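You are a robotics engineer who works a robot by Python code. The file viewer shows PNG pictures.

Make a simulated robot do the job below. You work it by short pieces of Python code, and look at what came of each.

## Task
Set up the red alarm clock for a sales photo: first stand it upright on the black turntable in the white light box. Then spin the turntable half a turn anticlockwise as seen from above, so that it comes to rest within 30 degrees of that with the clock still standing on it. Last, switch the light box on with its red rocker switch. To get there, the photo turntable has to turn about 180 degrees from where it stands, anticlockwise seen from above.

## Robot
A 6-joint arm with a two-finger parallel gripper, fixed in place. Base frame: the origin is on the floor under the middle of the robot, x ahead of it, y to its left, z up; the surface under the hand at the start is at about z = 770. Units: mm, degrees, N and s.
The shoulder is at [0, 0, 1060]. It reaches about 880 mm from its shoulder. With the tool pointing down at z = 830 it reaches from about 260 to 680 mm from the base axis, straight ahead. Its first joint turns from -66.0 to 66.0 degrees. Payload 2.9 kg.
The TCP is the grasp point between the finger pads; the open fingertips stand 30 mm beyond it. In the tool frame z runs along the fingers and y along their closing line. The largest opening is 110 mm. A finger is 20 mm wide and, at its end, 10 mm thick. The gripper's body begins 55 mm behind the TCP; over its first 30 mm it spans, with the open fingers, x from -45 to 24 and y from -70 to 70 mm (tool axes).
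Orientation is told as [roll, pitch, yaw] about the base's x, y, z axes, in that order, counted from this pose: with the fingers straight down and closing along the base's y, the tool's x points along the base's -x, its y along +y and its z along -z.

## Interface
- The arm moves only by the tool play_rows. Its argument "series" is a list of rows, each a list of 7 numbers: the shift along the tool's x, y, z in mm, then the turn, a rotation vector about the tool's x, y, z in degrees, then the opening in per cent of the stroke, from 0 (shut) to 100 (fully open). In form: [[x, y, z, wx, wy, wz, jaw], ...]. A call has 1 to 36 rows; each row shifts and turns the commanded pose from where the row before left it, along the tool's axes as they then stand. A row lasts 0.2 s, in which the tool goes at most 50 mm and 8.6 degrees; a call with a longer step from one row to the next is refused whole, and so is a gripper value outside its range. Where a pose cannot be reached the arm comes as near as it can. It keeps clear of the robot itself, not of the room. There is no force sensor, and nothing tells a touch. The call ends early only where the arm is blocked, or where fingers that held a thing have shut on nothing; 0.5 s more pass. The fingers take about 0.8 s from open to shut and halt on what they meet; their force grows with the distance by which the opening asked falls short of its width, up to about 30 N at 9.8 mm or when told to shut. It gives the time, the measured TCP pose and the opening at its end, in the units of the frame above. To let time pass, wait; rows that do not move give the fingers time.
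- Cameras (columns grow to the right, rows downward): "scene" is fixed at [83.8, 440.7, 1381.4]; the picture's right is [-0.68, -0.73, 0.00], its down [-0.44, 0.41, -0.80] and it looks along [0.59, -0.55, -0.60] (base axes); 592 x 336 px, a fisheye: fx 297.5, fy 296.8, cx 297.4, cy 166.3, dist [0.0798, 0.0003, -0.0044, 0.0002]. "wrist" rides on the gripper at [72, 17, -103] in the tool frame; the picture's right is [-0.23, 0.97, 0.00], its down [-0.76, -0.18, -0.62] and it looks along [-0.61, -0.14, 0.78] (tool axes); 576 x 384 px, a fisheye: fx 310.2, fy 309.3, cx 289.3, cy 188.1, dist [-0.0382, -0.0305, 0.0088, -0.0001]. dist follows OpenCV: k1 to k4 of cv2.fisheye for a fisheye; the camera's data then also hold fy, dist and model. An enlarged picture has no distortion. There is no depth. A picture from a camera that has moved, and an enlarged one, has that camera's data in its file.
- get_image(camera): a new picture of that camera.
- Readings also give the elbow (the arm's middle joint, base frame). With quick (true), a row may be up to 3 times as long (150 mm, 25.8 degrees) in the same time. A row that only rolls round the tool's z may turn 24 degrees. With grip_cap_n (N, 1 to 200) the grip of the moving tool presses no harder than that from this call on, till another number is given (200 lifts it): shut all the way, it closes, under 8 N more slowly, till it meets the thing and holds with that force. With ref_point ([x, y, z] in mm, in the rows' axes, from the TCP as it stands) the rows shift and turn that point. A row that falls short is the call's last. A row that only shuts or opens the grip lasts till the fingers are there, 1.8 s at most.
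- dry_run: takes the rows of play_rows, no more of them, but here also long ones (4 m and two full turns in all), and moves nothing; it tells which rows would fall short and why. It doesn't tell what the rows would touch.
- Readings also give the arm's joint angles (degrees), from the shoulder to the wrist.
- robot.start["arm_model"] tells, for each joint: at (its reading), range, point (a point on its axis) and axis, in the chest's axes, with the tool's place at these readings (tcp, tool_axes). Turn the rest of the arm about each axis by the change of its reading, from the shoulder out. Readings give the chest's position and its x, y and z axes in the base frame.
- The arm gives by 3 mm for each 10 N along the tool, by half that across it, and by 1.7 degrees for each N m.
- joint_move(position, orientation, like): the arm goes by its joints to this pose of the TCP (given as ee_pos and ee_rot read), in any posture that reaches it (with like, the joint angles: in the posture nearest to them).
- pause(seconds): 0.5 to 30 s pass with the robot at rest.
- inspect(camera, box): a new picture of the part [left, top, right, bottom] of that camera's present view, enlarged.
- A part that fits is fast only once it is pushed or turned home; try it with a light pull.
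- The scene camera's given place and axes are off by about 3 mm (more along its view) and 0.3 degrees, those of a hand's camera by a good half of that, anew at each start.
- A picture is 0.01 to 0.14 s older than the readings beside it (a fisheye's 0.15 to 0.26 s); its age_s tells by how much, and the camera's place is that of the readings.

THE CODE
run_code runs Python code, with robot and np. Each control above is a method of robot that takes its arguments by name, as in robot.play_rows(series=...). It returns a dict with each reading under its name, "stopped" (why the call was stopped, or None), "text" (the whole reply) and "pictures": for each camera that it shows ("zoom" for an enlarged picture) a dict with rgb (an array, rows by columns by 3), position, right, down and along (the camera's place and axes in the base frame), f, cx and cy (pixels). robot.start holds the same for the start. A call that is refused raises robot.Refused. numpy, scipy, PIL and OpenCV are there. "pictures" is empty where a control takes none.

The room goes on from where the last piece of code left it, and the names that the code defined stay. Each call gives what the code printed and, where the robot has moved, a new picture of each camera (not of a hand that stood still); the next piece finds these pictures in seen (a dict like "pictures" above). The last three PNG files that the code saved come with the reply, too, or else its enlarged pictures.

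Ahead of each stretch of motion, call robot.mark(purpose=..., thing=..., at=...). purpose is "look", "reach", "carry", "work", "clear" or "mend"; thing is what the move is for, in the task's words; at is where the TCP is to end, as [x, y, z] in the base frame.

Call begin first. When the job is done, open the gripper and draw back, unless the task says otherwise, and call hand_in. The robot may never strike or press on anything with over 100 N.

Request:
begin()

```text
The code runs in /workdir/runs/start0.
time: 0.0
ee_pos: [431.7, -240.6, 1167.9]
ee_rot: [-0.1, 0.0, 0.0]
opening: 109.8
joint angles: [29.3, 24.6, 0.0, 72.9, -0.1, 82.6, -29.2]
elbow: [156.1, -86.8, 1380.4]
chest position: [0.6, 0.0, 1060.5]
chest axes: [[1.0, 0.0, 0.0], [0.0, 1.0, 0.0], [0.0, 0.0, 1.0]]
at 0 s; pictures: scene, wrist
```

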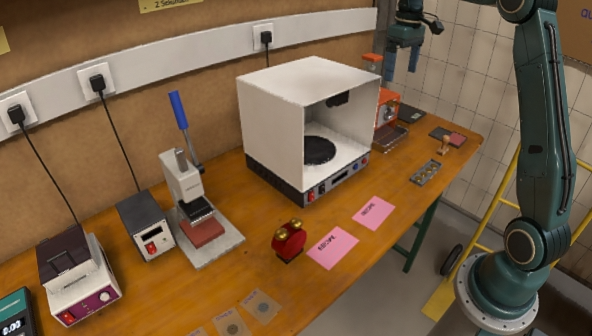

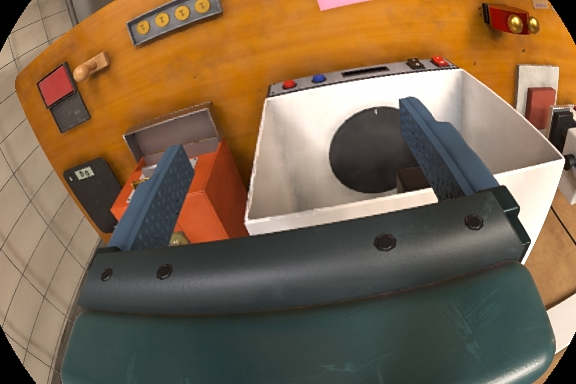

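```python
import numpy as np, cv2
from PIL import Image
print(robot.start.keys())
print(robot.start['text'])
print(robot.start['arm_model'])
for k,p in robot.start['pictures'].items():
    print(k,{a:(b if a!='rgb' else b.shape) for a,b in p.items()})
z1=robot.inspect(camera='scene',box=[225,45,405,220])
z2=robot.inspect(camera='scene',box=[255,205,325,275])
z3=robot.inspect(camera='scene',box=[290,125,385,215])
for z in (z1,z2,z3):
    print(z['text'])
    for k,p in z['pictures'].items():
        print(k,{a:(b if a!='rgb' else b.shape) for a,b in p.items()})
```

```text
dict_keys(['stopped', 'text', 'time', 'ee_pos', 'ee_rot', 'opening', 'joint angles', 'elbow', 'chest position', 'chest axes', 'pictures', 'arm_model'])
time: 0.0
ee_pos: [431.7, -240.6, 1167.9]
ee_rot: [-0.1, 0.0, 0.0]
opening: 109.8
joint angles: [29.3, 24.6, 0.0, 72.9, -0.1, 82.6, -29.2]
elbow: [156.1, -86.8, 1380.4]
chest position: [0.6, 0.0, 1060.5]
chest axes: [[1.0, 0.0, 0.0], [0.0, 1.0, 0.0], [0.0, 0.0, 1.0]]
{'at': [29.25, 24.57, 0.0, 72.86, -0.06, 82.58, -29.19], 'range': [[-64.0, 64.0], [-84.0, 118.0], [0.0, 0.0], [2.0, 147.0], [-84.0, 84.0], [-115.0, 115.0], [-172.0, 172.0]], 'point': [[0.0, 0.0, -119.0], [0.0, 0.0, 0.0], [40.0, -22.4, 100.2], [156.3, -87.5, 321.8], [377.8, -211.6, 318.0], [430.3, -240.9, 310.2], [430.2, -240.9, 244.2]], 'axis': [[0.0, 0.0, -1.0], [0.4886, 0.8725, 0.0], [0.0, 0.0, 0.0], [0.4886, 0.8725, 0.0], [-0.1129, 0.0632, -0.9916], [0.4876, 0.873, 0.0001], [-0.0001, 0.0002, -1.0]], 'slides': [False, False, False, False, False, False, False], 'tcp': [430.2, -240.8, 109.2], 'tool_axes': [[-1.0, -0.0001, 0.0001], [-0.0001, 1.0, 0.0002], [-0.0001, 0.0002, -1.0]]}
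scene {'position': array([  83.8,  440.7, 1381.4]), 'right': array([-0.6812, -0.7321,  0.    ]), 'down': array([-0.4368,  0.4064, -0.8026]), 'along': array([ 0.5876, -0.5467, -0.5966]), 'f': 297.5, 'cx': 297.4, 'cy': 166.3, 'fy': 296.8, 'dist': array([ 0.0798,  0.0003, -0.0044,  0.0002]), 'model': 'fisheye', 'age_s': 0.169, 'rgb': (336, 592, 3)}
wrist {'position': array([ 357.3, -224.3, 1272.4]), 'right': array([0.2264, 0.9741, 0.0017]), 'down': array([ 0.7627, -0.1783,  0.6217]), 'along': array([ 0.6059, -0.1395, -0.7833]), 'f': 310.2, 'cx': 289.3, 'cy': 188.1, 'fy': 309.3, 'dist': array([-0.0382, -0.0305,  0.0088, -0.0001]), 'model': 'fisheye', 'age_s': 0.215, 'rgb': (384, 576, 3)}
3.06 times; it has an f, cx and cy of its own
zoom {'position': array([  83.8,  440.7, 1381.4]), 'right': array([-0.6812, -0.7321,  0.    ]), 'down': array([-0.4368,  0.4064, -0.8026]), 'along': array([ 0.5876, -0.5467, -0.5966]), 'f': 911.3, 'cx': 235.1, 'cy': 411.2, 'age_s': 0.169, 'rgb': (592, 592, 3)}
7.42 times; it has an f, cx and cy of its own
zoom {'position': array([  83.8,  440.7, 1381.4]), 'right': array([-0.6812, -0.7321,  0.    ]), 'down': array([-0.4368,  0.4064, -0.8026]), 'along': array([ 0.5876, -0.5467, -0.5966]), 'f': 2208.4, 'cx': 353.5, 'cy': -269.6, 'age_s': 0.169, 'rgb': (592, 592, 3)}
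6.06 times; it has an f, cx and cy of its own
zoom {'position': array([  83.8,  440.7, 1381.4]), 'right': array([-0.6812, -0.7321,  0.    ]), 'down': array([-0.4368,  0.4064, -0.8026]), 'along': array([ 0.5876, -0.5467, -0.5966]), 'f': 1802.8, 'cx': 44.9, 'cy': 272.4, 'age_s': 0.169, 'rgb': (592, 592, 3)}
at 0 s; pictures: 002_zoom.png, 003_zoom.png, 004_zoom.png
```

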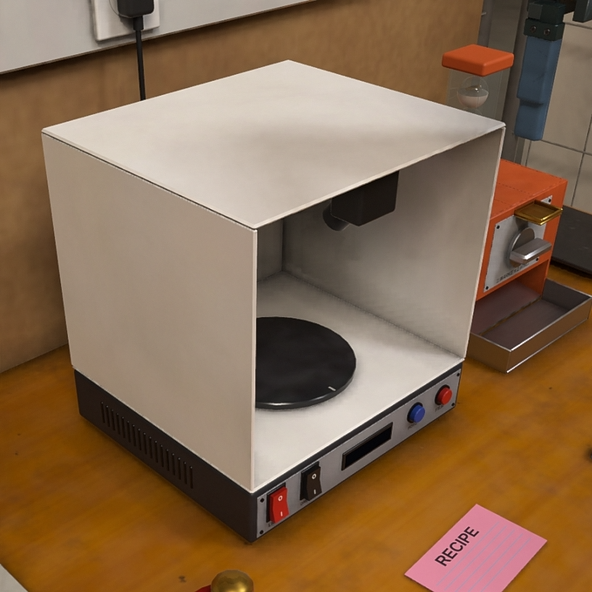

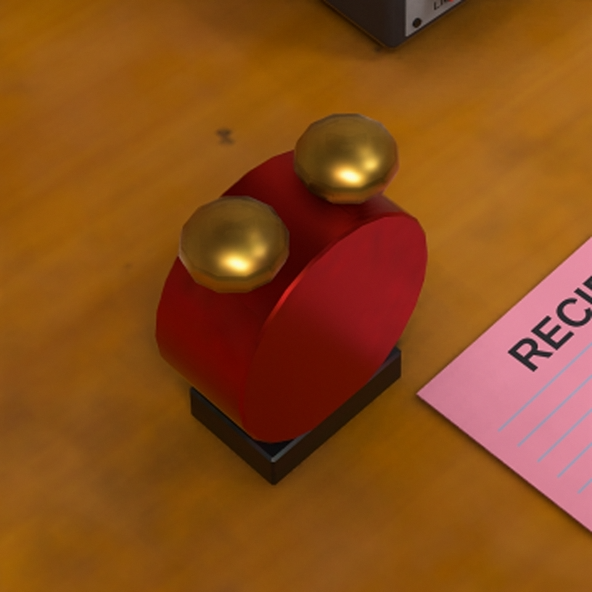

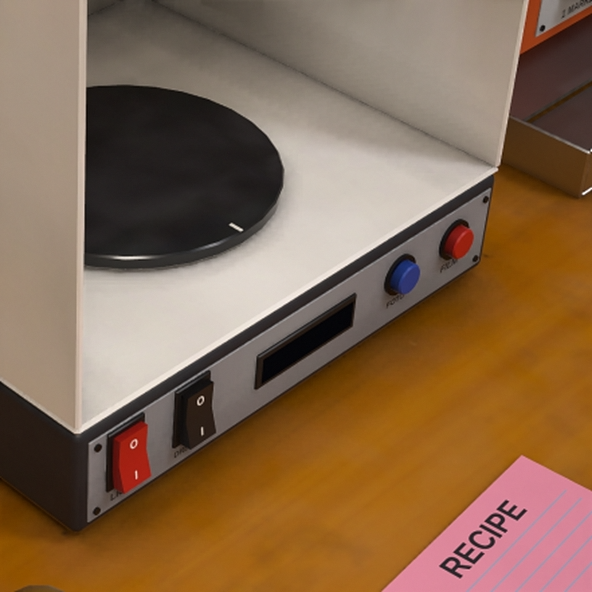

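```python
Z={'s1':z1['pictures']['zoom'],'s2':z2['pictures']['zoom'],'s3':z3['pictures']['zoom']}
def zoom(name,cam,box):
    z=robot.inspect(camera=cam,box=box); Z[name]=z['pictures']['zoom']; 
    print(name,z['text'],{a:(b if a!='rgb' else b.shape) for a,b in Z[name].items()})
    return Z[name]
zoom('w1','wrist',[235,30,575,250])
zoom('w2','wrist',[470,0,550,50])
zoom('w3','wrist',[315,50,465,200]);
```

```text
w1 0.75 times; it has an f, cx and cy of its own {'position': array([ 357.3, -224.3, 1272.4]), 'right': array([0.2264, 0.9741, 0.0017]), 'down': array([ 0.7627, -0.1783,  0.6217]), 'along': array([ 0.6059, -0.1395, -0.7833]), 'f': 232.5, 'cx': 77.2, 'cy': 498.4, 'age_s': 0.215, 'rgb': (576, 576, 3)}
w2 1.18 times; it has an f, cx and cy of its own {'position': array([ 357.3, -224.3, 1272.4]), 'right': array([0.2264, 0.9741, 0.0017]), 'down': array([ 0.7627, -0.1783,  0.6217]), 'along': array([ 0.6059, -0.1395, -0.7833]), 'f': 366.9, 'cx': -211.0, 'cy': 786.6, 'age_s': 0.215, 'rgb': (576, 576, 3)}
w3 2.91 times; it has an f, cx and cy of its own {'position': array([ 357.3, -224.3, 1272.4]), 'right': array([0.2264, 0.9741, 0.0017]), 'down': array([ 0.7627, -0.1783,  0.6217]), 'along': array([ 0.6059, -0.1395, -0.7833]), 'f': 903.5, 'cx': -75.3, 'cy': 524.6, 'age_s': 0.215, 'rgb': (576, 576, 3)}
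at 0 s; pictures: 005_zoom.png, 006_zoom.png, 007_zoom.png
```

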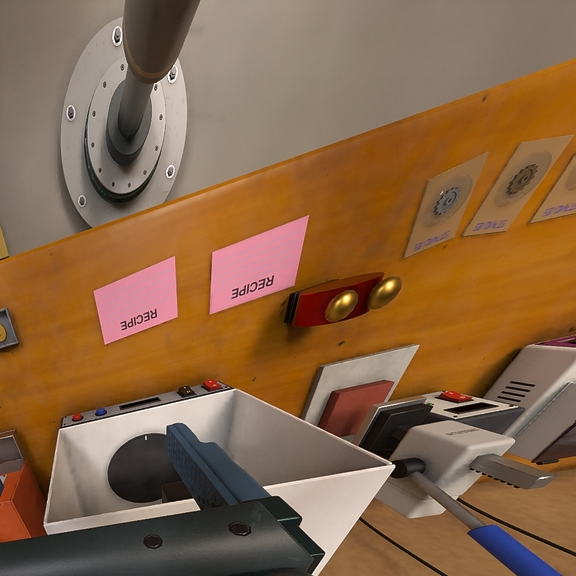

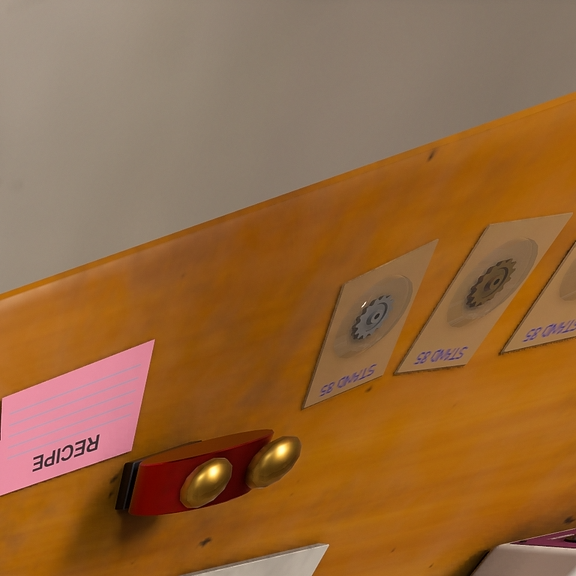

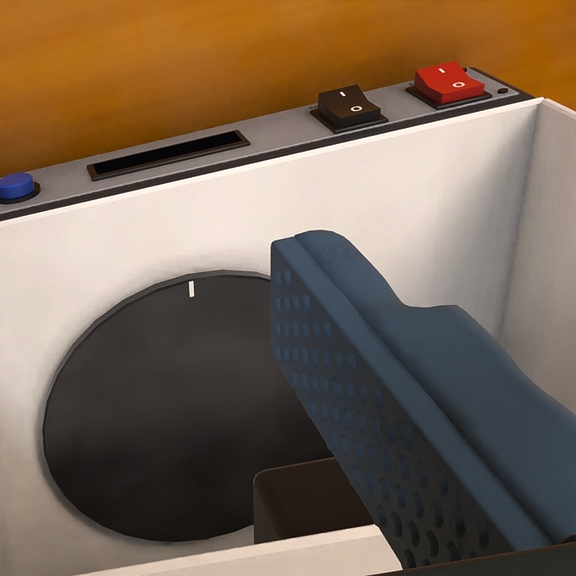

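```python
def ray(p,uv):
    u,v=uv
    if p.get('model')=='fisheye':
        K=np.array([[p['f'],0,p['cx']],[0,p['fy'],p['cy']],[0,0,1]])
        x,y=cv2.fisheye.undistortPoints(np.array([[[u,v]]],float),K,np.array(p['dist'],float))[0,0]
    else:
        x=(u-p['cx'])/p['f']; y=(v-p['cy'])/p['f']
    d=x*p['right']+y*p['down']+p['along']
    return np.array(p['position'],float),d/np.linalg.norm(d)
def tri(*obs):
    A=np.zeros((3,3));b=np.zeros(3);rs=[]
    for n,uv in obs:
        o,d=ray(Z[n] if isinstance(n,str) else n,uv);M=np.eye(3)-np.outer(d,d);A+=M;b+=M@o;rs.append((o,M))
    X=np.linalg.solve(A,b)
    return X.round(1),[round(float(np.linalg.norm(M@(X-o))),1) for o,M in rs]
def onz(n,uv,z):
    o,d=ray(Z[n] if isinstance(n,str) else n,uv);return (o+d*(z-o[2])/d[2]).round(1)
def proj(n,X):
    p=Z[n] if isinstance(n,str) else n
    X=np.atleast_2d(X)-p['position']
    c=np.stack([X@p['right'],X@p['down'],X@p['along']],1)
    if p.get('model')=='fisheye':
        r=np.hypot(c[:,0],c[:,1]);th=np.arctan2(r,c[:,2]);k=p['dist']
        td=th*(1+k[0]*th**2+k[1]*th**4+k[2]*th**6+k[3]*th**8)
        return np.stack([p['cx']+p['f']*td*c[:,0]/r,p['cy']+p['fy']*td*c[:,1]/r],1)
    return np.stack([p['cx']+p['f']*c[:,0]/c[:,2],p['cy']+p['f']*c[:,1]/c[:,2]],1)
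print('top L',tri(('s1',(256,228)),('w1',(394,464))))
print('top R',tri(('s1',(504,125)),('w1',(44,527))))
print('floor L',tri(('s3',(79,432)),('w3',(543,98))))
print('floor R',tri(('s3',(498,168)),('w1',(59,429))))
print('mark',tri(('s3',(236,227)),('w3',(191,289))))
print('O',tri(('s3',(134,444)),('w3',(459,84))))
print('I',tri(('s3',(136,475)),('w3',(442,71))))
print('bO',tri(('s3',(200,401)),('w3',(356,109))))
print('bI',tri(('s3',(202,431)),('w3',(342,95))))
print('bell1',tri(('s2',(346,158)),('w2',(206,483))))
print('bell2',tri(('s2',(234,243)),('w2',(274,462))))
print('card',tri(('s2',(417,394)),('w2',(131,451))))
for uv in [(274,485),(191,413),(401,376)]: print(onz('s2',uv,770))
print(onz('s3',(79,531),770), onz('s1',(80,413),770))
```

```text
top L (array([ 516.8,   18.2, 1097.1]), [1.1, 1.1])
top R (array([ 520.8, -299. , 1096.3]), [2.1, 2.1])
floor L (array([516. ,  18.6, 844.3]), [0.8, 0.8])
floor R (array([ 516.1, -296.4,  843.8]), [0.6, 0.6])
mark (array([ 565.6, -138.9,  855.1]), [0.9, 0.9])
O (array([508.1,  -9. , 825.3]), [0.8, 0.8])
I (array([506.2,  -9. , 807.4]), [0.9, 0.9])
bO (array([508.7, -53.9, 824.6]), [0.8, 0.8])
bI (array([506.5, -54.1, 807. ]), [0.9, 0.9])
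bell1 (array([429.2, 123.1, 868.3]), [0.5, 0.5])
bell2 (array([426.6, 170.8, 869.3]), [0.5, 0.5])
card (array([400.6, 118.3, 775.2]), [0.7, 0.7])
[408.8 172.9 770. ]
[447.7 174.9 770. ]
[411.3 114.4 770. ]
[523.7   9.2 770. ] [802.   10.1 770. ]
at 0 s; pictures: none, as the robot has not moved
```

```python
def circ(P):
    P=np.array(P)[:,:2];A=np.c_[2*P,np.ones(len(P))];s=np.linalg.lstsq(A,(P**2).sum(1),rcond=None)[0]
    r=np.sqrt(s[2]+s[0]**2+s[1]**2);return s[:2].round(1),round(r,1),(np.linalg.norm(P-s[:2],axis=1)-r).round(1)
print(circ([onz('s3',uv,855) for uv in [(88,87),(130,85),(200,96),(250,121),(283,165),(275,205),(240,236),(170,256),(100,257)]]))
print(circ([onz('w3',uv,855) for uv in [(225,270),(150,285),(90,327),(50,390),(43,440),(70,505),(160,541),(230,532)]]))
for z in (770,773,776):
    print(z,onz('s3',(79,531),z), onz('s1',(80,413),z),onz('s3',(478,264),z))
print(onz('s1',(42,130),1097),onz('s1',(289,60),1097))
zoom('s4','scene',[315,80,360,120])
zoom('s5','scene',[300,180,332,210])
zoom('w4','wrist',[385,150,445,200]);
```

```text
(array([ 642.3, -138. ]), np.float64(83.8), array([-0.1,  0.2,  0.5, -0.6, -0.3,  0. ,  0.7, -0.3, -0.1]))
(array([ 643.6, -137.9]), np.float64(85.0), array([-0.4,  1.1,  0. , -0.8, -0.8,  1.1,  0.1, -0.4]))
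770 [523.7   9.2 770. ] [802.   10.1 770. ] [ 523.1 -306.4  770. ]
773 [521.5  11.4 773. ] [798.5  12.2 773. ] [ 521.  -302.8  773. ]
776 [519.4  13.5 776. ] [794.9  14.3 776. ] [ 518.8 -299.1  776. ]
[ 790.2   19.3 1097. ] [ 792.2 -298.4 1097. ]
s4 7.42 times; it has an f, cx and cy of its own {'position': array([  83.8,  440.7, 1381.4]), 'right': array([-0.6812, -0.7321,  0.    ]), 'down': array([-0.4368,  0.4064, -0.8026]), 'along': array([ 0.5876, -0.5467, -0.5966]), 'f': 2208.4, 'cx': -10.1, 'cy': 801.5, 'age_s': 0.169, 'rgb': (592, 592, 3)}
s5 7.42 times; it has an f, cx and cy of its own {'position': array([  83.8,  440.7, 1381.4]), 'right': array([-0.6812, -0.7321,  0.    ]), 'down': array([-0.4368,  0.4064, -0.8026]), 'along': array([ 0.5876, -0.5467, -0.5966]), 'f': 2208.4, 'cx': 156.2, 'cy': 81.2, 'age_s': 0.169, 'rgb': (592, 592, 3)}
w4 6.93 times; it has an f, cx and cy of its own {'position': array([ 357.3, -224.3, 1272.4]), 'right': array([0.2264, 0.9741, 0.0017]), 'down': array([ 0.7627, -0.1783,  0.6217]), 'along': array([ 0.6059, -0.1395, -0.7833]), 'f': 2148.7, 'cx': -658.3, 'cy': 389.6, 'age_s': 0.215, 'rgb': (576, 576, 3)}
at 0 s; pictures: 008_zoom.png, 009_zoom.png, 010_zoom.png
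```

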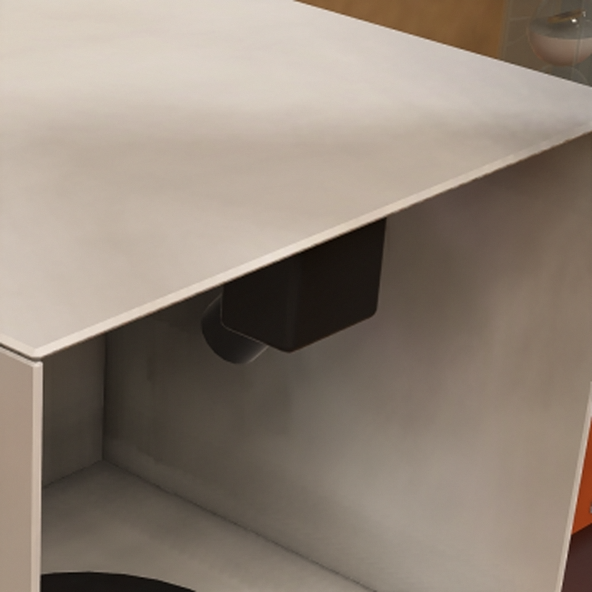

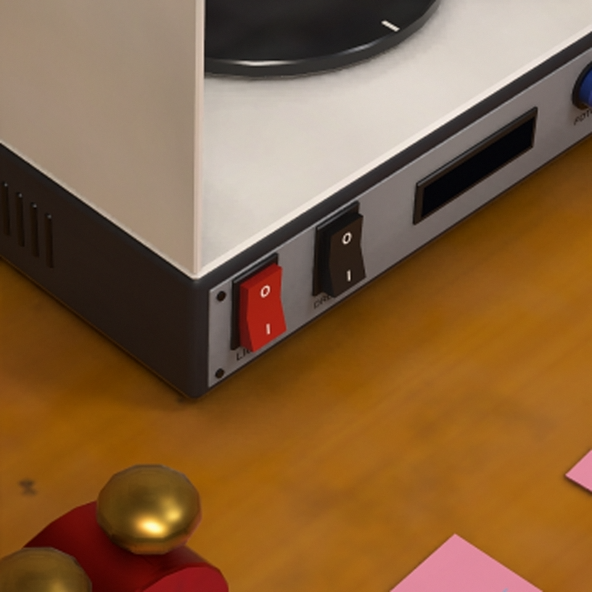

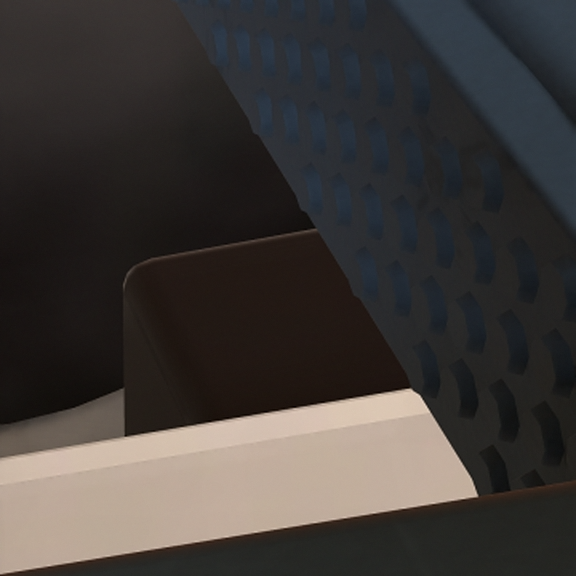

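```python
c=tri(('s4',(376,314)),('w4',(132,268)));print(c)
zc=c[0][2]
print(onz('s4',(290,352),zc),onz('s4',(222,324),zc))
for z in (773,775):
    print([onz('s2',uv,z) for uv in [(274,485),(191,413),(401,376)]])
print(tri(('s1',(477,504)),('w1',(177,317))),tri(('s1',(404,574)),('w1',(177,317))),tri(('s1',(477,504)),('w1',(105,344))),tri(('s1',(548,541)),('w1',(94,291))))
zoom('s6','scene',[370,0,460,90])
zoom('s7','scene',[140,80,320,280])
zoom('w5','wrist',[490,10,530,35]);
```

```text
(array([ 530.8, -162.8, 1050.9]), [1.2, 1.2])
[ 529.3 -115.4 1050.9] [ 560.7 -115.1 1050.9]
[array([407.2, 174.2, 773. ]), array([445.9, 176.2, 773. ]), array([409.7, 116. , 773. ])]
[array([406.1, 175.1, 775. ]), array([444.7, 177.1, 775. ]), array([408.6, 117.1, 775. ])]
(array([377.7, -94.3, 860.8]), [15.4, 15.4]) (array([399.3, -60.1, 773.5]), [0.6, 0.6]) (array([ 409. , -185. ,  774.6]), [1.0, 1.0]) (array([ 334.3, -191.3,  773.8]), [1.5, 1.5])
s6 4.97 times; it has an f, cx and cy of its own {'position': array([  83.8,  440.7, 1381.4]), 'right': array([-0.6812, -0.7321,  0.    ]), 'down': array([-0.4368,  0.4064, -0.8026]), 'along': array([ 0.5876, -0.5467, -0.5966]), 'f': 1477.2, 'cx': -370.4, 'cy': 983.8, 'age_s': 0.169, 'rgb': (592, 592, 3)}
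s7 2.65 times; it has an f, cx and cy of its own {'position': array([  83.8,  440.7, 1381.4]), 'right': array([-0.6812, -0.7321,  0.    ]), 'down': array([-0.4368,  0.4064, -0.8026]), 'along': array([ 0.5876, -0.5467, -0.5966]), 'f': 788.3, 'cx': 498.8, 'cy': 252.6, 'age_s': 0.169, 'rgb': (592, 592, 3)}
w5 4.16 times; it has an f, cx and cy of its own {'position': array([ 357.3, -224.3, 1272.4]), 'right': array([0.2264, 0.9741, 0.0017]), 'down': array([ 0.7627, -0.1783,  0.6217]), 'along': array([ 0.6059, -0.1395, -0.7833]), 'f': 1291.9, 'cx': -1164.9, 'cy': 1379.2, 'age_s': 0.215, 'rgb': (576, 576, 3)}
at 0 s; pictures: 011_zoom.png, 012_zoom.png, 013_zoom.png
```

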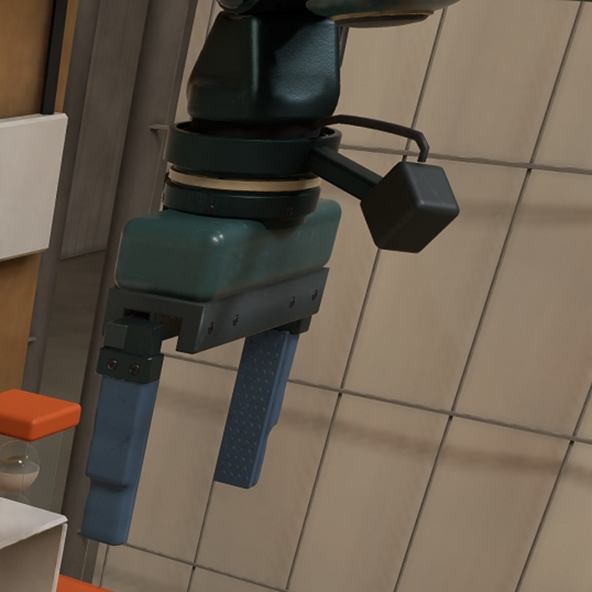

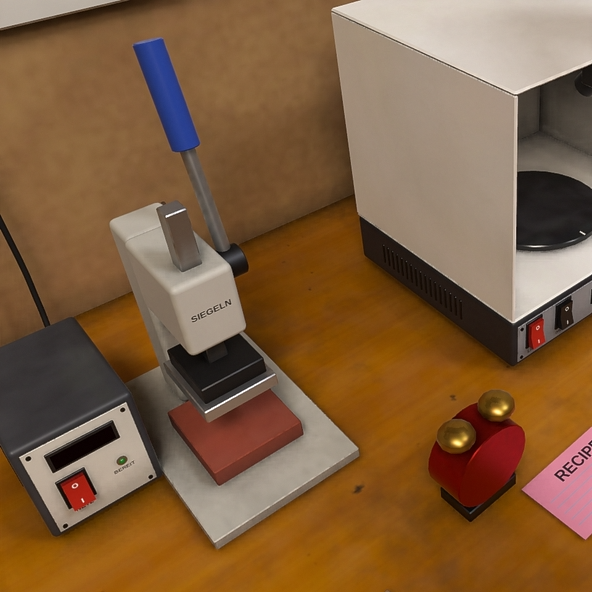

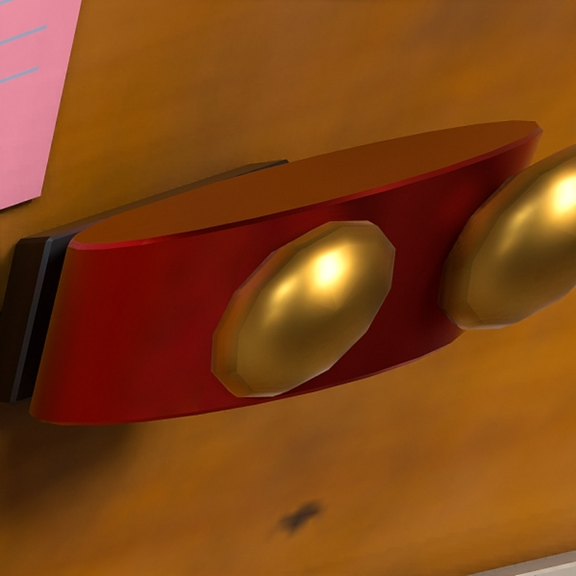

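```python
from scipy.spatial.transform import Rotation as Rot, Slerp
from scipy.optimize import least_squares
R0=np.diag([-1.,1,-1])
def Rrpy(rpy): return Rot.from_euler('xyz',rpy,degrees=True).as_matrix()@R0
def rpyR(R): return Rot.from_matrix(R@R0.T).as_euler('xyz',degrees=True)
def onplane(n,uv,p0,nn):
    o,d=ray(Z[n] if isinstance(n,str) else n,uv);return o+d*((np.array(p0)-o)@nn)/(d@nn)
nn=np.array([np.cos(np.radians(2.7)),np.sin(np.radians(2.7)),0])
P=np.array([onplane('s2',uv,[409.5,146,0],nn) for uv in [(395,214),(420,228),(427,265),(412,325),(370,388),(320,430),(275,443),(250,428),(245,385),(262,325),(300,272),(350,230)]])
print(circ(P[:,1:]))
print(onplane('s2',(274,459),[406.6,174.6,0],nn))
def draw(n,lines,name,scale=1.5):
    p=Z[n] if isinstance(n,str) else n
    im=cv2.resize(np.ascontiguousarray(p['rgb']),None,fx=scale,fy=scale,interpolation=cv2.INTER_CUBIC)
    for L in lines:
        uv=(proj(p,np.array(L,float))+0.5)*scale-0.5
        if len(uv)==1: cv2.circle(im,tuple(int(round(a)) for a in uv[0]),3,(0,255,255),1)
        else: cv2.polylines(im,[np.round(uv*16).astype(np.int32)],False,(0,255,0),1,cv2.LINE_AA,4)
    Image.fromarray(im).save(name)
def boxl(lo,hi):
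    x0,y0,z0=lo;x1,y1,z1=hi
    a=[[x0,y0,z0],[x1,y0,z0],[x1,y1,z0],[x0,y1,z0],[x0,y0,z0]];b=[[x,y,z1] for x,y,_ in a]
    return [np.array(a,float),np.array(b,float)]+[np.array([a[i],b[i]],float) for i in range(4)]
t=np.linspace(0,2*np.pi,49)
def ring(c,r): return np.array(c)+np.c_[r*np.cos(t),r*np.sin(t),0*t]
p0=np.array(robot.start['ee_pos']);Rs=Rrpy(robot.start['ee_rot'])
L=boxl([-10,55,-40],[10,65,30])+boxl([-10,-65,-40],[10,-55,30])+boxl([-24,-65,-85],[24,65,-55])+[np.array([[72,17,-103]]),ring([0,0,-135],36),np.array([[0,0,-201]]),np.array([[0,0,0]])]
draw('s6',[l@Rs.T+p0 for l in L],'a.png')
zoom('s8','scene',[380,0,592,200]);Image.fromarray(Z['s8']['rgb']).save('b.png')
```

```text
(array([143.8, 821. ]), np.float64(42.4), array([-0.9, -2.1, -1.8,  1.8,  2.4,  0.5, -1.7, -2.2, -1.3,  2.4,  2. ,
        0.3]))
[406.61553506 174.27057993 787.24523258]
s8 1.61 times; it has an f, cx and cy of its own {'position': array([  83.8,  440.7, 1381.4]), 'right': array([-0.6812, -0.7321,  0.    ]), 'down': array([-0.4368,  0.4064, -0.8026]), 'along': array([ 0.5876, -0.5467, -0.5966]), 'f': 479.2, 'cx': -136.4, 'cy': 465.0, 'age_s': 0.169, 'rgb': (592, 592, 3)}
at 0 s; pictures: a.png, b.png
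```

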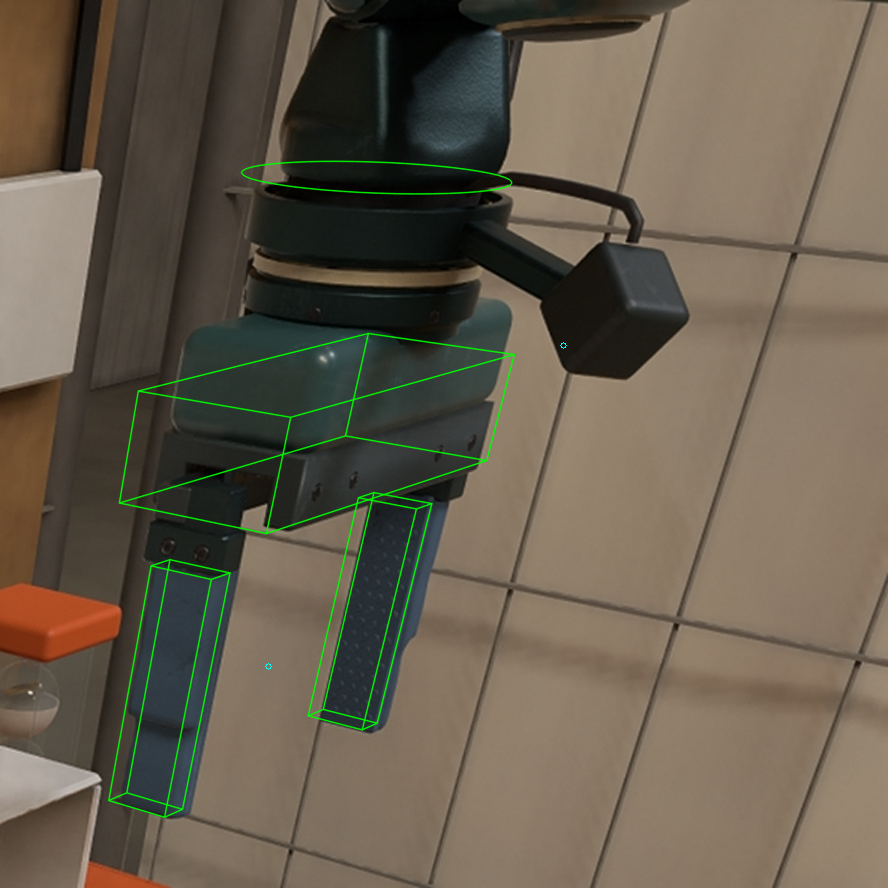

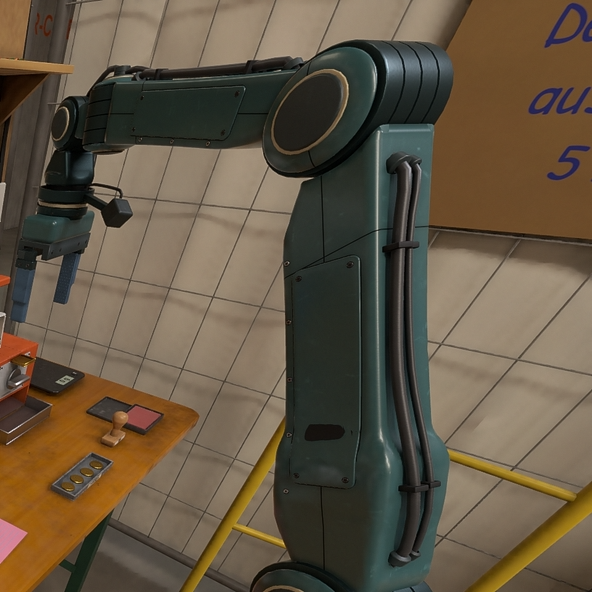

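```python
obs=[('s2',uv) for uv in [(395,214),(420,228),(427,265),(412,325),(370,388),(320,430),(275,443),(250,428),(245,385),(262,325),(300,272),(350,230)]]
obs2=[('w5',uv) for uv in [(69,242),(100,246),(200,231),(300,210),(400,184),(500,149),(540,126),(510,121),(400,137),(300,159),(150,205),(100,223)]]
def res(v):
    cx,cy,cz,yaw,ry,rz=v
    n=np.array([np.cos(yaw),np.sin(yaw),0]);e=np.array([-np.sin(yaw),np.cos(yaw),0]);c=np.array([cx,cy,cz])
    tt=np.linspace(0,2*np.pi,2000)
    C=c+np.outer(ry*np.cos(tt),e)+np.outer(rz*np.sin(tt),[0,0,1])
    out=[]
    for nm,uv in obs+obs2:
        o,d=ray(Z[nm],uv);out.append(np.linalg.norm(np.cross(C-o,d),axis=1).min())
    return out
s=least_squares(res,[409.5,146,824,0.05,42,42],x_scale=[1,1,1,.02,1,1]);print(s.x.round(2),np.degrees(s.x[3]),np.round(s.fun,1))
# arm model
AM=robot.start['arm_model'];q0=np.array(AM['at']);CH=np.array(robot.start['chest position'])
JP=np.array(AM['point']);JA=np.array(AM['axis']);JR=np.array(AM['range'])
def fk(q,full=False):
    R=np.eye(3);T=np.zeros(3);pts=[]
    for i in range(7):
        pts.append(R@JP[i]+T+CH)
        if i==2: continue
        Ri=Rot.from_rotvec(JA[i]/np.linalg.norm(JA[i])*np.radians(q[i]-q0[i])).as_matrix()
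        T=T+R@(JP[i]-Ri@JP[i]);R=R@Ri
    p=R@np.array(AM['tcp'])+T+CH;Rt=R@np.array(AM['tool_axes']).T
    return (p,Rt,np.array(pts)) if full else (p,Rt)
idx=[0,1,3,4,5,6]
def ik(p,R,qi=None):
    qi=q0 if qi is None else qi
    def f(v):
        q=np.zeros(7);q[idx]=v;pp,RR=fk(q)
        return np.r_[pp-p,200*Rot.from_matrix(RR@R.T).as_rotvec()]
    s=least_squares(f,np.array(qi)[idx]);q=np.zeros(7);q[idx]=s.x
    return q,np.linalg.norm(s.fun)
def Rt(down,yaw=0): return Rrpy([0,-(90-down),yaw])
print(Rt(30))
for dn in (25,30,35,40):
    for p,yw in (([427,147,826],3),([643,-138,907],0),([643,-138,907],-12),([430,-100,930],0),([480,-9,820],0)):
        q,e=ik(np.array(p),Rt(dn,yw));pts=fk(q,True)[2]
        print(dn,p,q.round(0),round(e,1),pts[3].round(),pts[4].round(),pts[5].round())
```

```text
[4.0874e+02 1.4502e+02 8.2324e+02 4.0000e-02 4.0400e+01 4.3260e+01] 2.5736862420116653 [0.8 0.4 0.3 1.5 1.1 0.2 0.7 0.7 0.2 1.  0.3 0.7 0.3 0.5 0.5 0.6 0.5 0.1
 0.8 0.5 0.4 0.3 0.9 1.1]
[[-0.5        0.         0.8660254]
 [ 0.         1.         0.       ]
 [-0.8660254  0.        -0.5      ]]
25 [427, 147, 826] [ -17.   71.    0.  134.  -90. -103.  -84.] 0.0 [ 342.  103. 1151.] [263.  79. 911.] [245. 137. 911.]
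25 [643, -138, 907] [ 19.  54.   0.  99. -21. -35. -21.] 0.0 [ 297. -104. 1254.] [ 429. -150. 1042.] [ 461. -138.  992.]
25 [643, -138, 907] [ 12.  53.   0. 101.  -0. -39.  -0.] 0.0 [ 304.  -65. 1259.] [ 438.  -95. 1046.] [ 465. -100.  992.]
25 [430, -100, 930] [ 33.  45.   0. 145. -60. -55. -70.] 0.0 [ 235. -155. 1298.] [ 223. -147. 1045.] [ 248. -100. 1015.]
25 [480, -9, 820] [  8.  62.   0. 131. -31. -76. -33.] 0.0 [ 335.  -45. 1208.] [306. -42. 956.] [298.  -9. 905.]
30 [427, 147, 826] [ -17.   72.    0.  134. -110. -103. -103.] 0.0 [ 343.  106. 1147.] [261.  81. 908.] [253. 138. 927.]
30 [643, -138, 907] [ 19.  52.   0.  98. -18. -28. -18.] 0.0 [ 293.  -99. 1262.] [ 436. -147. 1057.] [ 469. -138. 1008.]
30 [643, -138, 907] [ 12.  51.   0.  99.  -0. -31.  -0.] 0.0 [ 299.  -64. 1267.] [ 444.  -96. 1060.] [ 473. -102. 1008.]
30 [430, -100, 930] [ 30.  39.   0. 143. -42. -50. -51.] 0.0 [ 220. -126. 1328.] [ 237. -136. 1075.] [ 256. -100. 1031.]
30 [480, -9, 820] [  3.  57.   0. 131.  -8. -69.  -9.] 0.0 [ 325.  -18. 1234.] [315. -18. 980.] [306.  -9. 921.]
35 [427, 147, 826] [-36.  57.   0. 135.  47. -52.  61.] 0.0 [ 262.  193. 1235.] [243. 179. 982.] [263. 138. 941.]
35 [643, -138, 907] [ 18.  51.   0.  96. -16. -20. -16.] 0.0 [ 290.  -94. 1268.] [ 443. -144. 1071.] [ 478. -138. 1022.]
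35 [643, -138, 907] [ 12.  50.   0.  97.  -0. -23.  -0.] 0.0 [ 295.  -64. 1272.] [ 450.  -97. 1074.] [ 482. -104. 1022.]
35 [430, -100, 930] [ 27.  34.   0. 142. -31. -44. -39.] 0.0 [ 207. -105. 1347.] [ 248. -126. 1097.] [ 265. -100. 1045.]
35 [480, -9, 820] [  2.  55.   0. 131.  -4. -60.  -5.] 0.0 [ 316.  -13. 1249.] [321. -14. 996.] [315.  -9. 935.]
40 [427, 147, 826] [-33.  53.   0. 134.  35. -47.  48.] 0.0 [ 260.  171. 1259.] [ 259.  171. 1005.] [273. 139. 955.]
40 [643, -138, 907] [ 17.  50.   0.  94. -14. -13. -14.] 0.0 [ 289.  -90. 1272.] [ 452. -141. 1084.] [ 489. -138. 1036.]
40 [643, -138, 907] [ 12.  50.   0.  95.  -0. -15.  -0.] 0.0 [ 293.  -63. 1275.] [ 458.  -99. 1086.] [ 492. -106. 1036.]
40 [430, -100, 930] [ 25.  31.   0. 140. -23. -36. -31.] 0.0 [ 197.  -90. 1359.] [ 258. -118. 1114.] [ 276. -100. 1059.]
40 [480, -9, 820] [  2.  52.   0. 130.  -3. -52.  -3.] 0.0 [ 308.  -11. 1263.] [ 328.  -12. 1010.] [326.  -9. 949.]
at 0 s; pictures: none, as the robot has not moved
```

```python
from scipy.interpolate import CubicSpline, PchipInterpolator
CMD={'p':np.array(robot.start['ee_pos'],float),'R':Rrpy([0,0,0]),'jaw':100.}
def rows_from(poses):
    p,R=CMD['p'],CMD['R'];rows=[]
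    for pp,RR,j in poses:
        rows.append([float(a) for a in np.r_[R.T@(pp-p),Rot.from_matrix(R.T@RR).as_rotvec(degrees=True),j]]);p,R=pp,RR
    return rows
def ease(n,a=0.25):
    u=np.linspace(0,1,2001);v=np.minimum(1,np.minimum(u,1-u)/a);s=np.cumsum(v);s/=s[-1]
    return np.interp(np.arange(1,n+1)/n,u,s)
def bez(P,s):
    P=[np.array(p,float) for p in P]
    while len(P)>1: P=[(1-s)*a+s*b for a,b in zip(P[:-1],P[1:])]
    return P[0]
def path(ctrl,R1,n,jaw=None,a=0.25):
    sl=Slerp([0,1],Rot.from_matrix([CMD['R'],R1]));jaw=CMD['jaw'] if jaw is None else jaw
    return [(bez([CMD['p']]+list(ctrl),s),sl(min(s,1)).as_matrix(),jaw(s) if callable(jaw) else jaw) for s in ease(n,a)]
LAST={'joint angles':q0}
def check(poses,every=2):
    q=np.array(LAST['joint angles'])
    for i,(p,R,j) in enumerate(poses):
        q,e=ik(p,R,q);pts=fk(q,True)[2]
        if i%every==0 or i==len(poses)-1: print(i,p.round(),rpyR(R).round(),round(j),'q',q.round(),'w',pts[5].round())
    rows=np.array(rows_from(poses));print('max step',np.linalg.norm(rows[:,:3],axis=1).max().round(1),np.linalg.norm(rows[:,3:6],axis=1).max().round(1))
    print(robot.dry_run(series=rows.tolist())['text'])
def play(poses,**kw):
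    global LAST
    r=robot.play_rows(series=rows_from(poses),**kw);LAST=r
    CMD['p'],CMD['R'],CMD['jaw']=poses[-1]
    print(r['text']);print('stopped',r['stopped'],'cmd',CMD['p'].round(1),rpyR(CMD['R']).round(1),'err',(np.array(r['ee_pos'])-CMD['p']).round(1))
    return r
P1=path([[410,-60,1120],[385,144,1010],[388,144,920]],Rt(46,2.6),16)
check(P1)
```

```text
0 [ 431. -235. 1166.] [ 0. -0.  0.] 100 q [ 29.  24.   0.  75.  -2.  81. -27.] w [ 429. -235. 1367.]
2 [ 426. -189. 1153.] [ 0. -4.  0.] 100 q [ 26.  18.   0.  86.  -6.  72. -20.] w [ 411. -190. 1353.]
4 [ 415. -104. 1122.] [  0. -11.   1.] 100 q [ 17.  10.   0. 104.  -6.  56. -12.] w [ 377. -105. 1319.]
6 [ 405.  -19. 1082.] [  0. -18.   1.] 100 q [  4.   6.   0. 118.  -2.  38.  -3.] w [ 342.  -21. 1272.]
8 [ 397.   54. 1037.] [  0. -26.   1.] 100 q [-10.   7.   0. 129.   4.  19.   7.] w [ 310.   51. 1218.]
10 [391. 109. 990.] [  0. -33.   2.] 100 q [-23.  13.   0. 136.  11.  -0.  18.] w [ 281.  105. 1158.]
12 [388. 139. 946.] [  0. -40.   2.] 100 q [-31.  23.   0. 140.  19. -18.  29.] w [ 259.  133. 1100.]
14 [388. 144. 923.] [  0. -44.   3.] 100 q [-34.  29.   0. 141.  24. -27.  35.] w [ 250.  138. 1068.]
15 [388. 144. 920.] [ -0. -44.   3.] 100 q [-34.  30.   0. 142.  24. -29.  36.] w [ 249.  138. 1065.]
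max step 48.7 3.7
every row is in reach
at 0 s; pictures: scene, wrist
```

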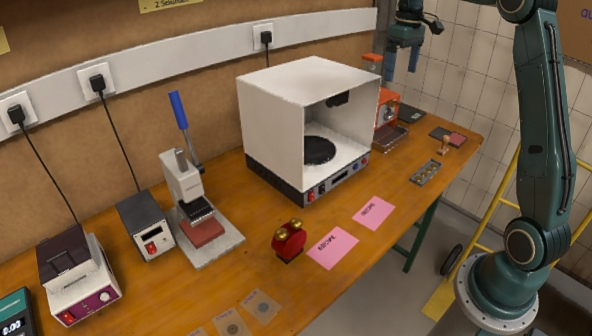

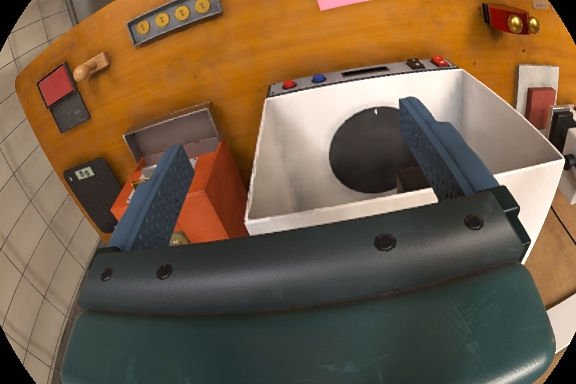

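```python
robot.mark(purpose='reach',thing='red alarm clock',at=[420,146,828])
r=play(P1)
```

```text
time: 3.5
ee_pos: [385.2, 144.0, 921.1]
ee_rot: [-0.2, -43.9, 2.6]
opening: 109.8
joint angles: [-34.4, 29.4, 0.0, 141.8, 24.6, -28.0, 36.3]
elbow: [171.1, 115.9, 1367.1]
joints allow a turn about the tool's z of: [130.0, -200.0]
chest position: [0.6, 0.0, 1060.5]
chest axes: [[1.0, 0.0, 0.0], [0.0, 1.0, 0.0], [0.0, 0.0, 1.0]]
stopped None cmd [388. 144. 920.] [ -0.  -44.    2.6] err [-2.8  0.   1.1]
at 4 s; pictures: scene, wrist
```

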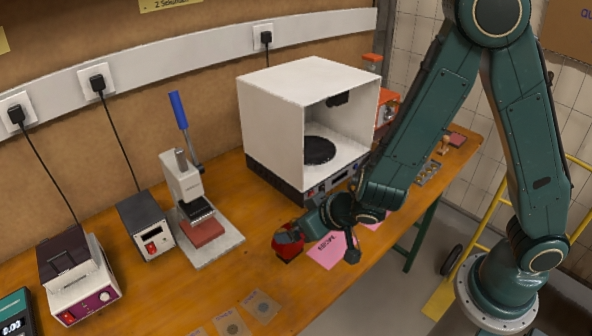

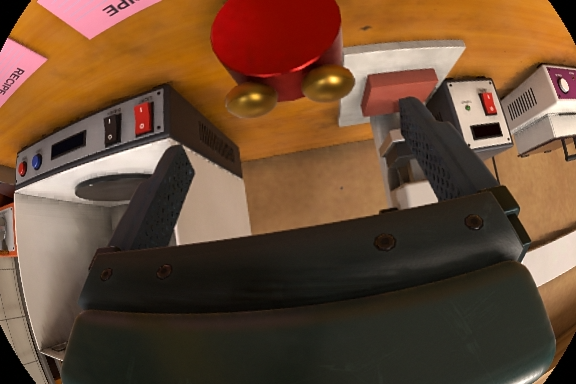

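```python
Z['W1']=seen['wrist'];Z['S1']=seen['scene']
print(Z['W1']['position'], np.array(r['ee_pos'])+Rrpy(r['ee_rot'])@[72,17,-103])
zoom('w6','wrist',[200,0,365,125])
zoom('w7','wrist',[95,90,170,150])
zoom('w8','wrist',[65,150,160,220])
def clock_lines(c,yaw,r=41.,th=18):
    Rz=Rot.from_euler('z',yaw,degrees=True).as_matrix()
    L=[np.c_[0*t+x,r*np.cos(t),r*np.sin(t)] for x in (-th,th)]+[np.array([[0,s*24,46]]) for s in (-1,1)]+boxl([-19.5,-29,-49],[19.5,29,-36])
    return [l@Rz.T+np.array(c) for l in L]
draw('w6',clock_lines([427,146,823],2.6),'a.png',1)
draw('w7',[[[508.1,-9,825.3]],[[506.2,-9,807.4]],[[516,18.6,844.3]]],'b.png',1)
draw('w8',[ring([643,-138,855],84.5),[[565.6,-138.9,855.1]]],'c.png',1)
```

```text
[261.4 154.6 946.1] [261.28092421 155.75018996 945.34862244]
w6 2.87 times; it has an f, cx and cy of its own {'position': array([261.4, 154.6, 946.1]), 'right': array([0.1213, 0.9804, 0.1548]), 'down': array([ 0.124 , -0.1697,  0.9777]), 'along': array([ 0.9848, -0.0995, -0.1421]), 'f': 889.1, 'cx': 313.2, 'cy': 711.3, 'age_s': 0.203, 'rgb': (576, 576, 3)}
w7 4.95 times; it has an f, cx and cy of its own {'position': array([261.4, 154.6, 946.1]), 'right': array([0.1213, 0.9804, 0.1548]), 'down': array([ 0.124 , -0.1697,  0.9777]), 'along': array([ 0.9848, -0.0995, -0.1421]), 'f': 1536.7, 'cx': 1206.0, 'cy': 693.9, 'age_s': 0.203, 'rgb': (576, 576, 3)}
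w8 3.84 times; it has an f, cx and cy of its own {'position': array([261.4, 154.6, 946.1]), 'right': array([0.1213, 0.9804, 0.1548]), 'down': array([ 0.124 , -0.1697,  0.9777]), 'along': array([ 0.9848, -0.0995, -0.1421]), 'f': 1191.5, 'cx': 1108.1, 'cy': 303.5, 'age_s': 0.203, 'rgb': (576, 576, 3)}
at 4 s; pictures: a.png, b.png, c.png
```

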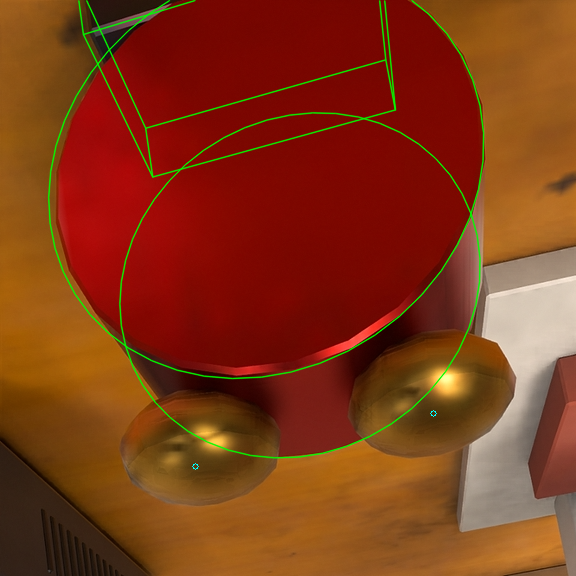

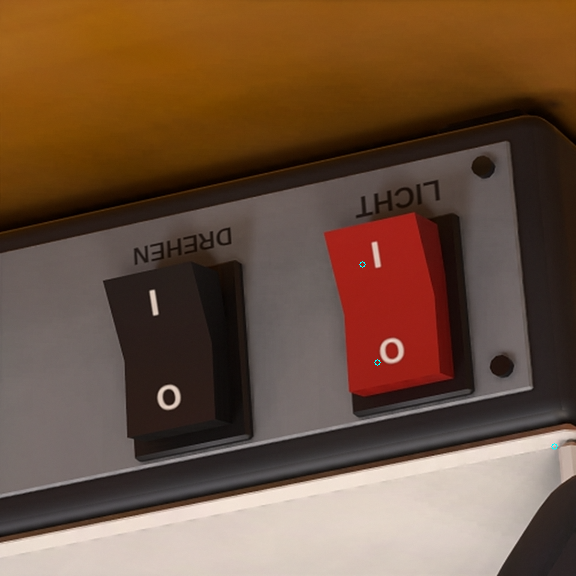

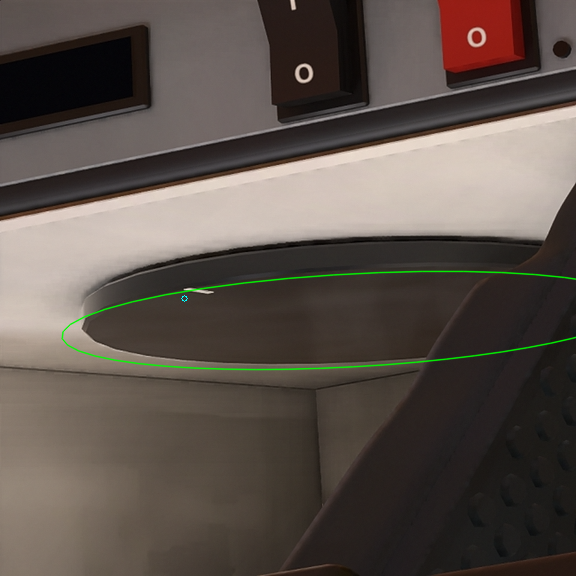

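```python
OBS={'O':[('s3',(134,444)),('w3',(459,84)),('w7',(392,351))],
'I':[('s3',(136,475)),('w3',(442,71)),('w7',(376,255))],
'bO':[('s3',(200,401)),('w3',(356,109)),('w7',(169,397))],
'bI':[('s3',(202,431)),('w3',(342,95)),('w7',(154,302))],
'mark':[('s3',(236,227)),('w3',(191,289)),('w8',(199,291))],
'bell1':[('s2',(346,158)),('w2',(206,483)),('w6',(200,448))],
'bell2':[('s2',(234,243)),('w2',(274,462)),('w6',(432,393))],
'scrU':[('s5',(221,296)),('w3',(502,91)),('w7',(501,366))],
'scrL':[('s5',(219,373)),('w7',(483,167))],
'topL':[('s1',(256,228)),('w1',(394,464))],
'floorR':[('s3',(498,168)),('w1',(59,429))]}
def key(p): return tuple(np.round(p['position'],1))
def corr(p,v):
    C=np.c_[p['right'],p['down'],p['along']];q=dict(p)
    q['position']=p['position']+C@v[:3];C=C@Rot.from_rotvec(v[3:],degrees=True).as_matrix()
    q['right'],q['down'],q['along']=C.T;return q
BA={}
def bundle():
    names=list(OBS);ks=key(Z['s1']);views=sorted({key(Z[n]) for o in OBS.values() for n,_ in o}-{ks})
    X0=np.concatenate([tri(*OBS[n])[0] for n in names]);m=len(X0)
    def cam(n,v):
        p=Z[n]
        if key(p)==ks: return corr(p,v[m:m+6])
        i=views.index(key(p));return corr(p,v[m+6:m+12]+v[m+12+6*i:m+18+6*i])
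    def f(v):
        out=[]
        for i,nm in enumerate(names):
            for n,uv in OBS[nm]:
                o,d=ray(cam(n,v),uv);X=v[3*i:3*i+3];out+=list(np.cross(X-o,d)/(0.15+np.linalg.norm(X-o)/Z[n]['f']))
        out+=list(v[m:m+6]/[3,3,5,.3,.3,.3])+list(v[m+6:m+12]/[1.7,1.7,2.5,.17,.17,.17])+list(v[m+12:]/np.tile([.6,.6,.6,.1,.1,.1],len(views)))
        return out
    s=least_squares(f,np.r_[X0,np.zeros(12+6*len(views))]);v=s.x
    sd=np.sqrt(np.diag(np.linalg.inv(s.jac.T@s.jac)))
    for i,nm in enumerate(names): BA[nm]=v[3*i:3*i+3];print(nm,BA[nm].round(1),sd[3*i:3*i+3].round(1))
    BA['scene']=v[m:m+6];BA['wrist']=v[m+6:m+12];BA['views']={k:v[m+12+6*i:m+18+6*i] for i,k in enumerate(views)}
    print('cost',round(s.cost,1),v[m:].round(2).reshape(-1,6))
def C(n):
    p=Z[n] if isinstance(n,str) else n
    return corr(p,BA['scene']) if key(p)==key(Z['s1']) else corr(p,BA['wrist']+BA['views'].get(key(p),0))
bundle()
zoom('w9','wrist',[155,130,205,180]);zoom('w10','wrist',[385,85,435,135])
pp=np.array(r['ee_pos']);RR=Rrpy(r['ee_rot'])
L=boxl([-10,55,0],[10,65,30])+boxl([-10,-65,0],[10,-55,30])
draw('w9',[l@RR.T+pp for l in L],'a.png',1);draw('w10',[l@RR.T+pp for l in L],'b.png',1)
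zoom('s9','scene',[260,170,400,280]);Image.fromarray(Z['s9']['rgb']).save('c.png')
```

```text
O [512.2 -10.2 823.1] [2.  2.  1.8]
I [510.2 -10.3 805.2] [2.  2.  1.8]
bO [512.7 -55.3 822.7] [2.  2.1 1.8]
bI [510.7 -55.5 804.7] [2.  2.1 1.9]
mark [ 569.9 -140.7  853.5] [1.9 2.1 2. ]
bell1 [433.2 121.6 864.6] [2.1 1.8 1.6]
bell2 [430.9 169.7 864.5] [2.  1.8 1.6]
scrU [518.3   7.1 827.4] [2.  2.  1.8]
scrL [518.1   7.4 787.9] [2.5 2.2 2.1]
topL [ 520.2   17.5 1096.6] [2.2 2.3 1.9]
floorR [ 520.2 -298.4  843.3] [2.5 3.3 3.2]
cost 4.4 [[-0.32  0.48 -2.71  0.14 -0.18 -0.08]
 [ 0.01  1.22  0.86 -0.08 -0.22  0.02]
 [-0.02  0.1  -0.15  0.02 -0.06  0.03]
 [ 0.02  0.05  0.2  -0.04 -0.02 -0.03]]
w9 6.93 times; it has an f, cx and cy of its own {'position': array([261.4, 154.6, 946.1]), 'right': array([0.1213, 0.9804, 0.1548]), 'down': array([ 0.124 , -0.1697,  0.9777]), 'along': array([ 0.9848, -0.0995, -0.1421]), 'f': 2148.7, 'cx': 1097.1, 'cy': 537.4, 'age_s': 0.203, 'rgb': (576, 576, 3)}
w10 6.93 times; it has an f, cx and cy of its own {'position': array([261.4, 154.6, 946.1]), 'right': array([0.1213, 0.9804, 0.1548]), 'down': array([ 0.124 , -0.1697,  0.9777]), 'along': array([ 0.9848, -0.0995, -0.1421]), 'f': 2148.7, 'cx': -641.0, 'cy': 893.6, 'age_s': 0.203, 'rgb': (576, 576, 3)}
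s9 3.97 times; it has an f, cx and cy of its own {'position': array([  83.7,  440.7, 1381.4]), 'right': array([-0.6812, -0.7321,  0.    ]), 'down': array([-0.4368,  0.4063, -0.8026]), 'along': array([ 0.5876, -0.5467, -0.5966]), 'f': 1181.0, 'cx': 155.0, 'cy': 45.7, 'age_s': 0.191, 'rgb': (592, 592, 3)}
at 4 s; pictures: a.png, b.png, c.png
```

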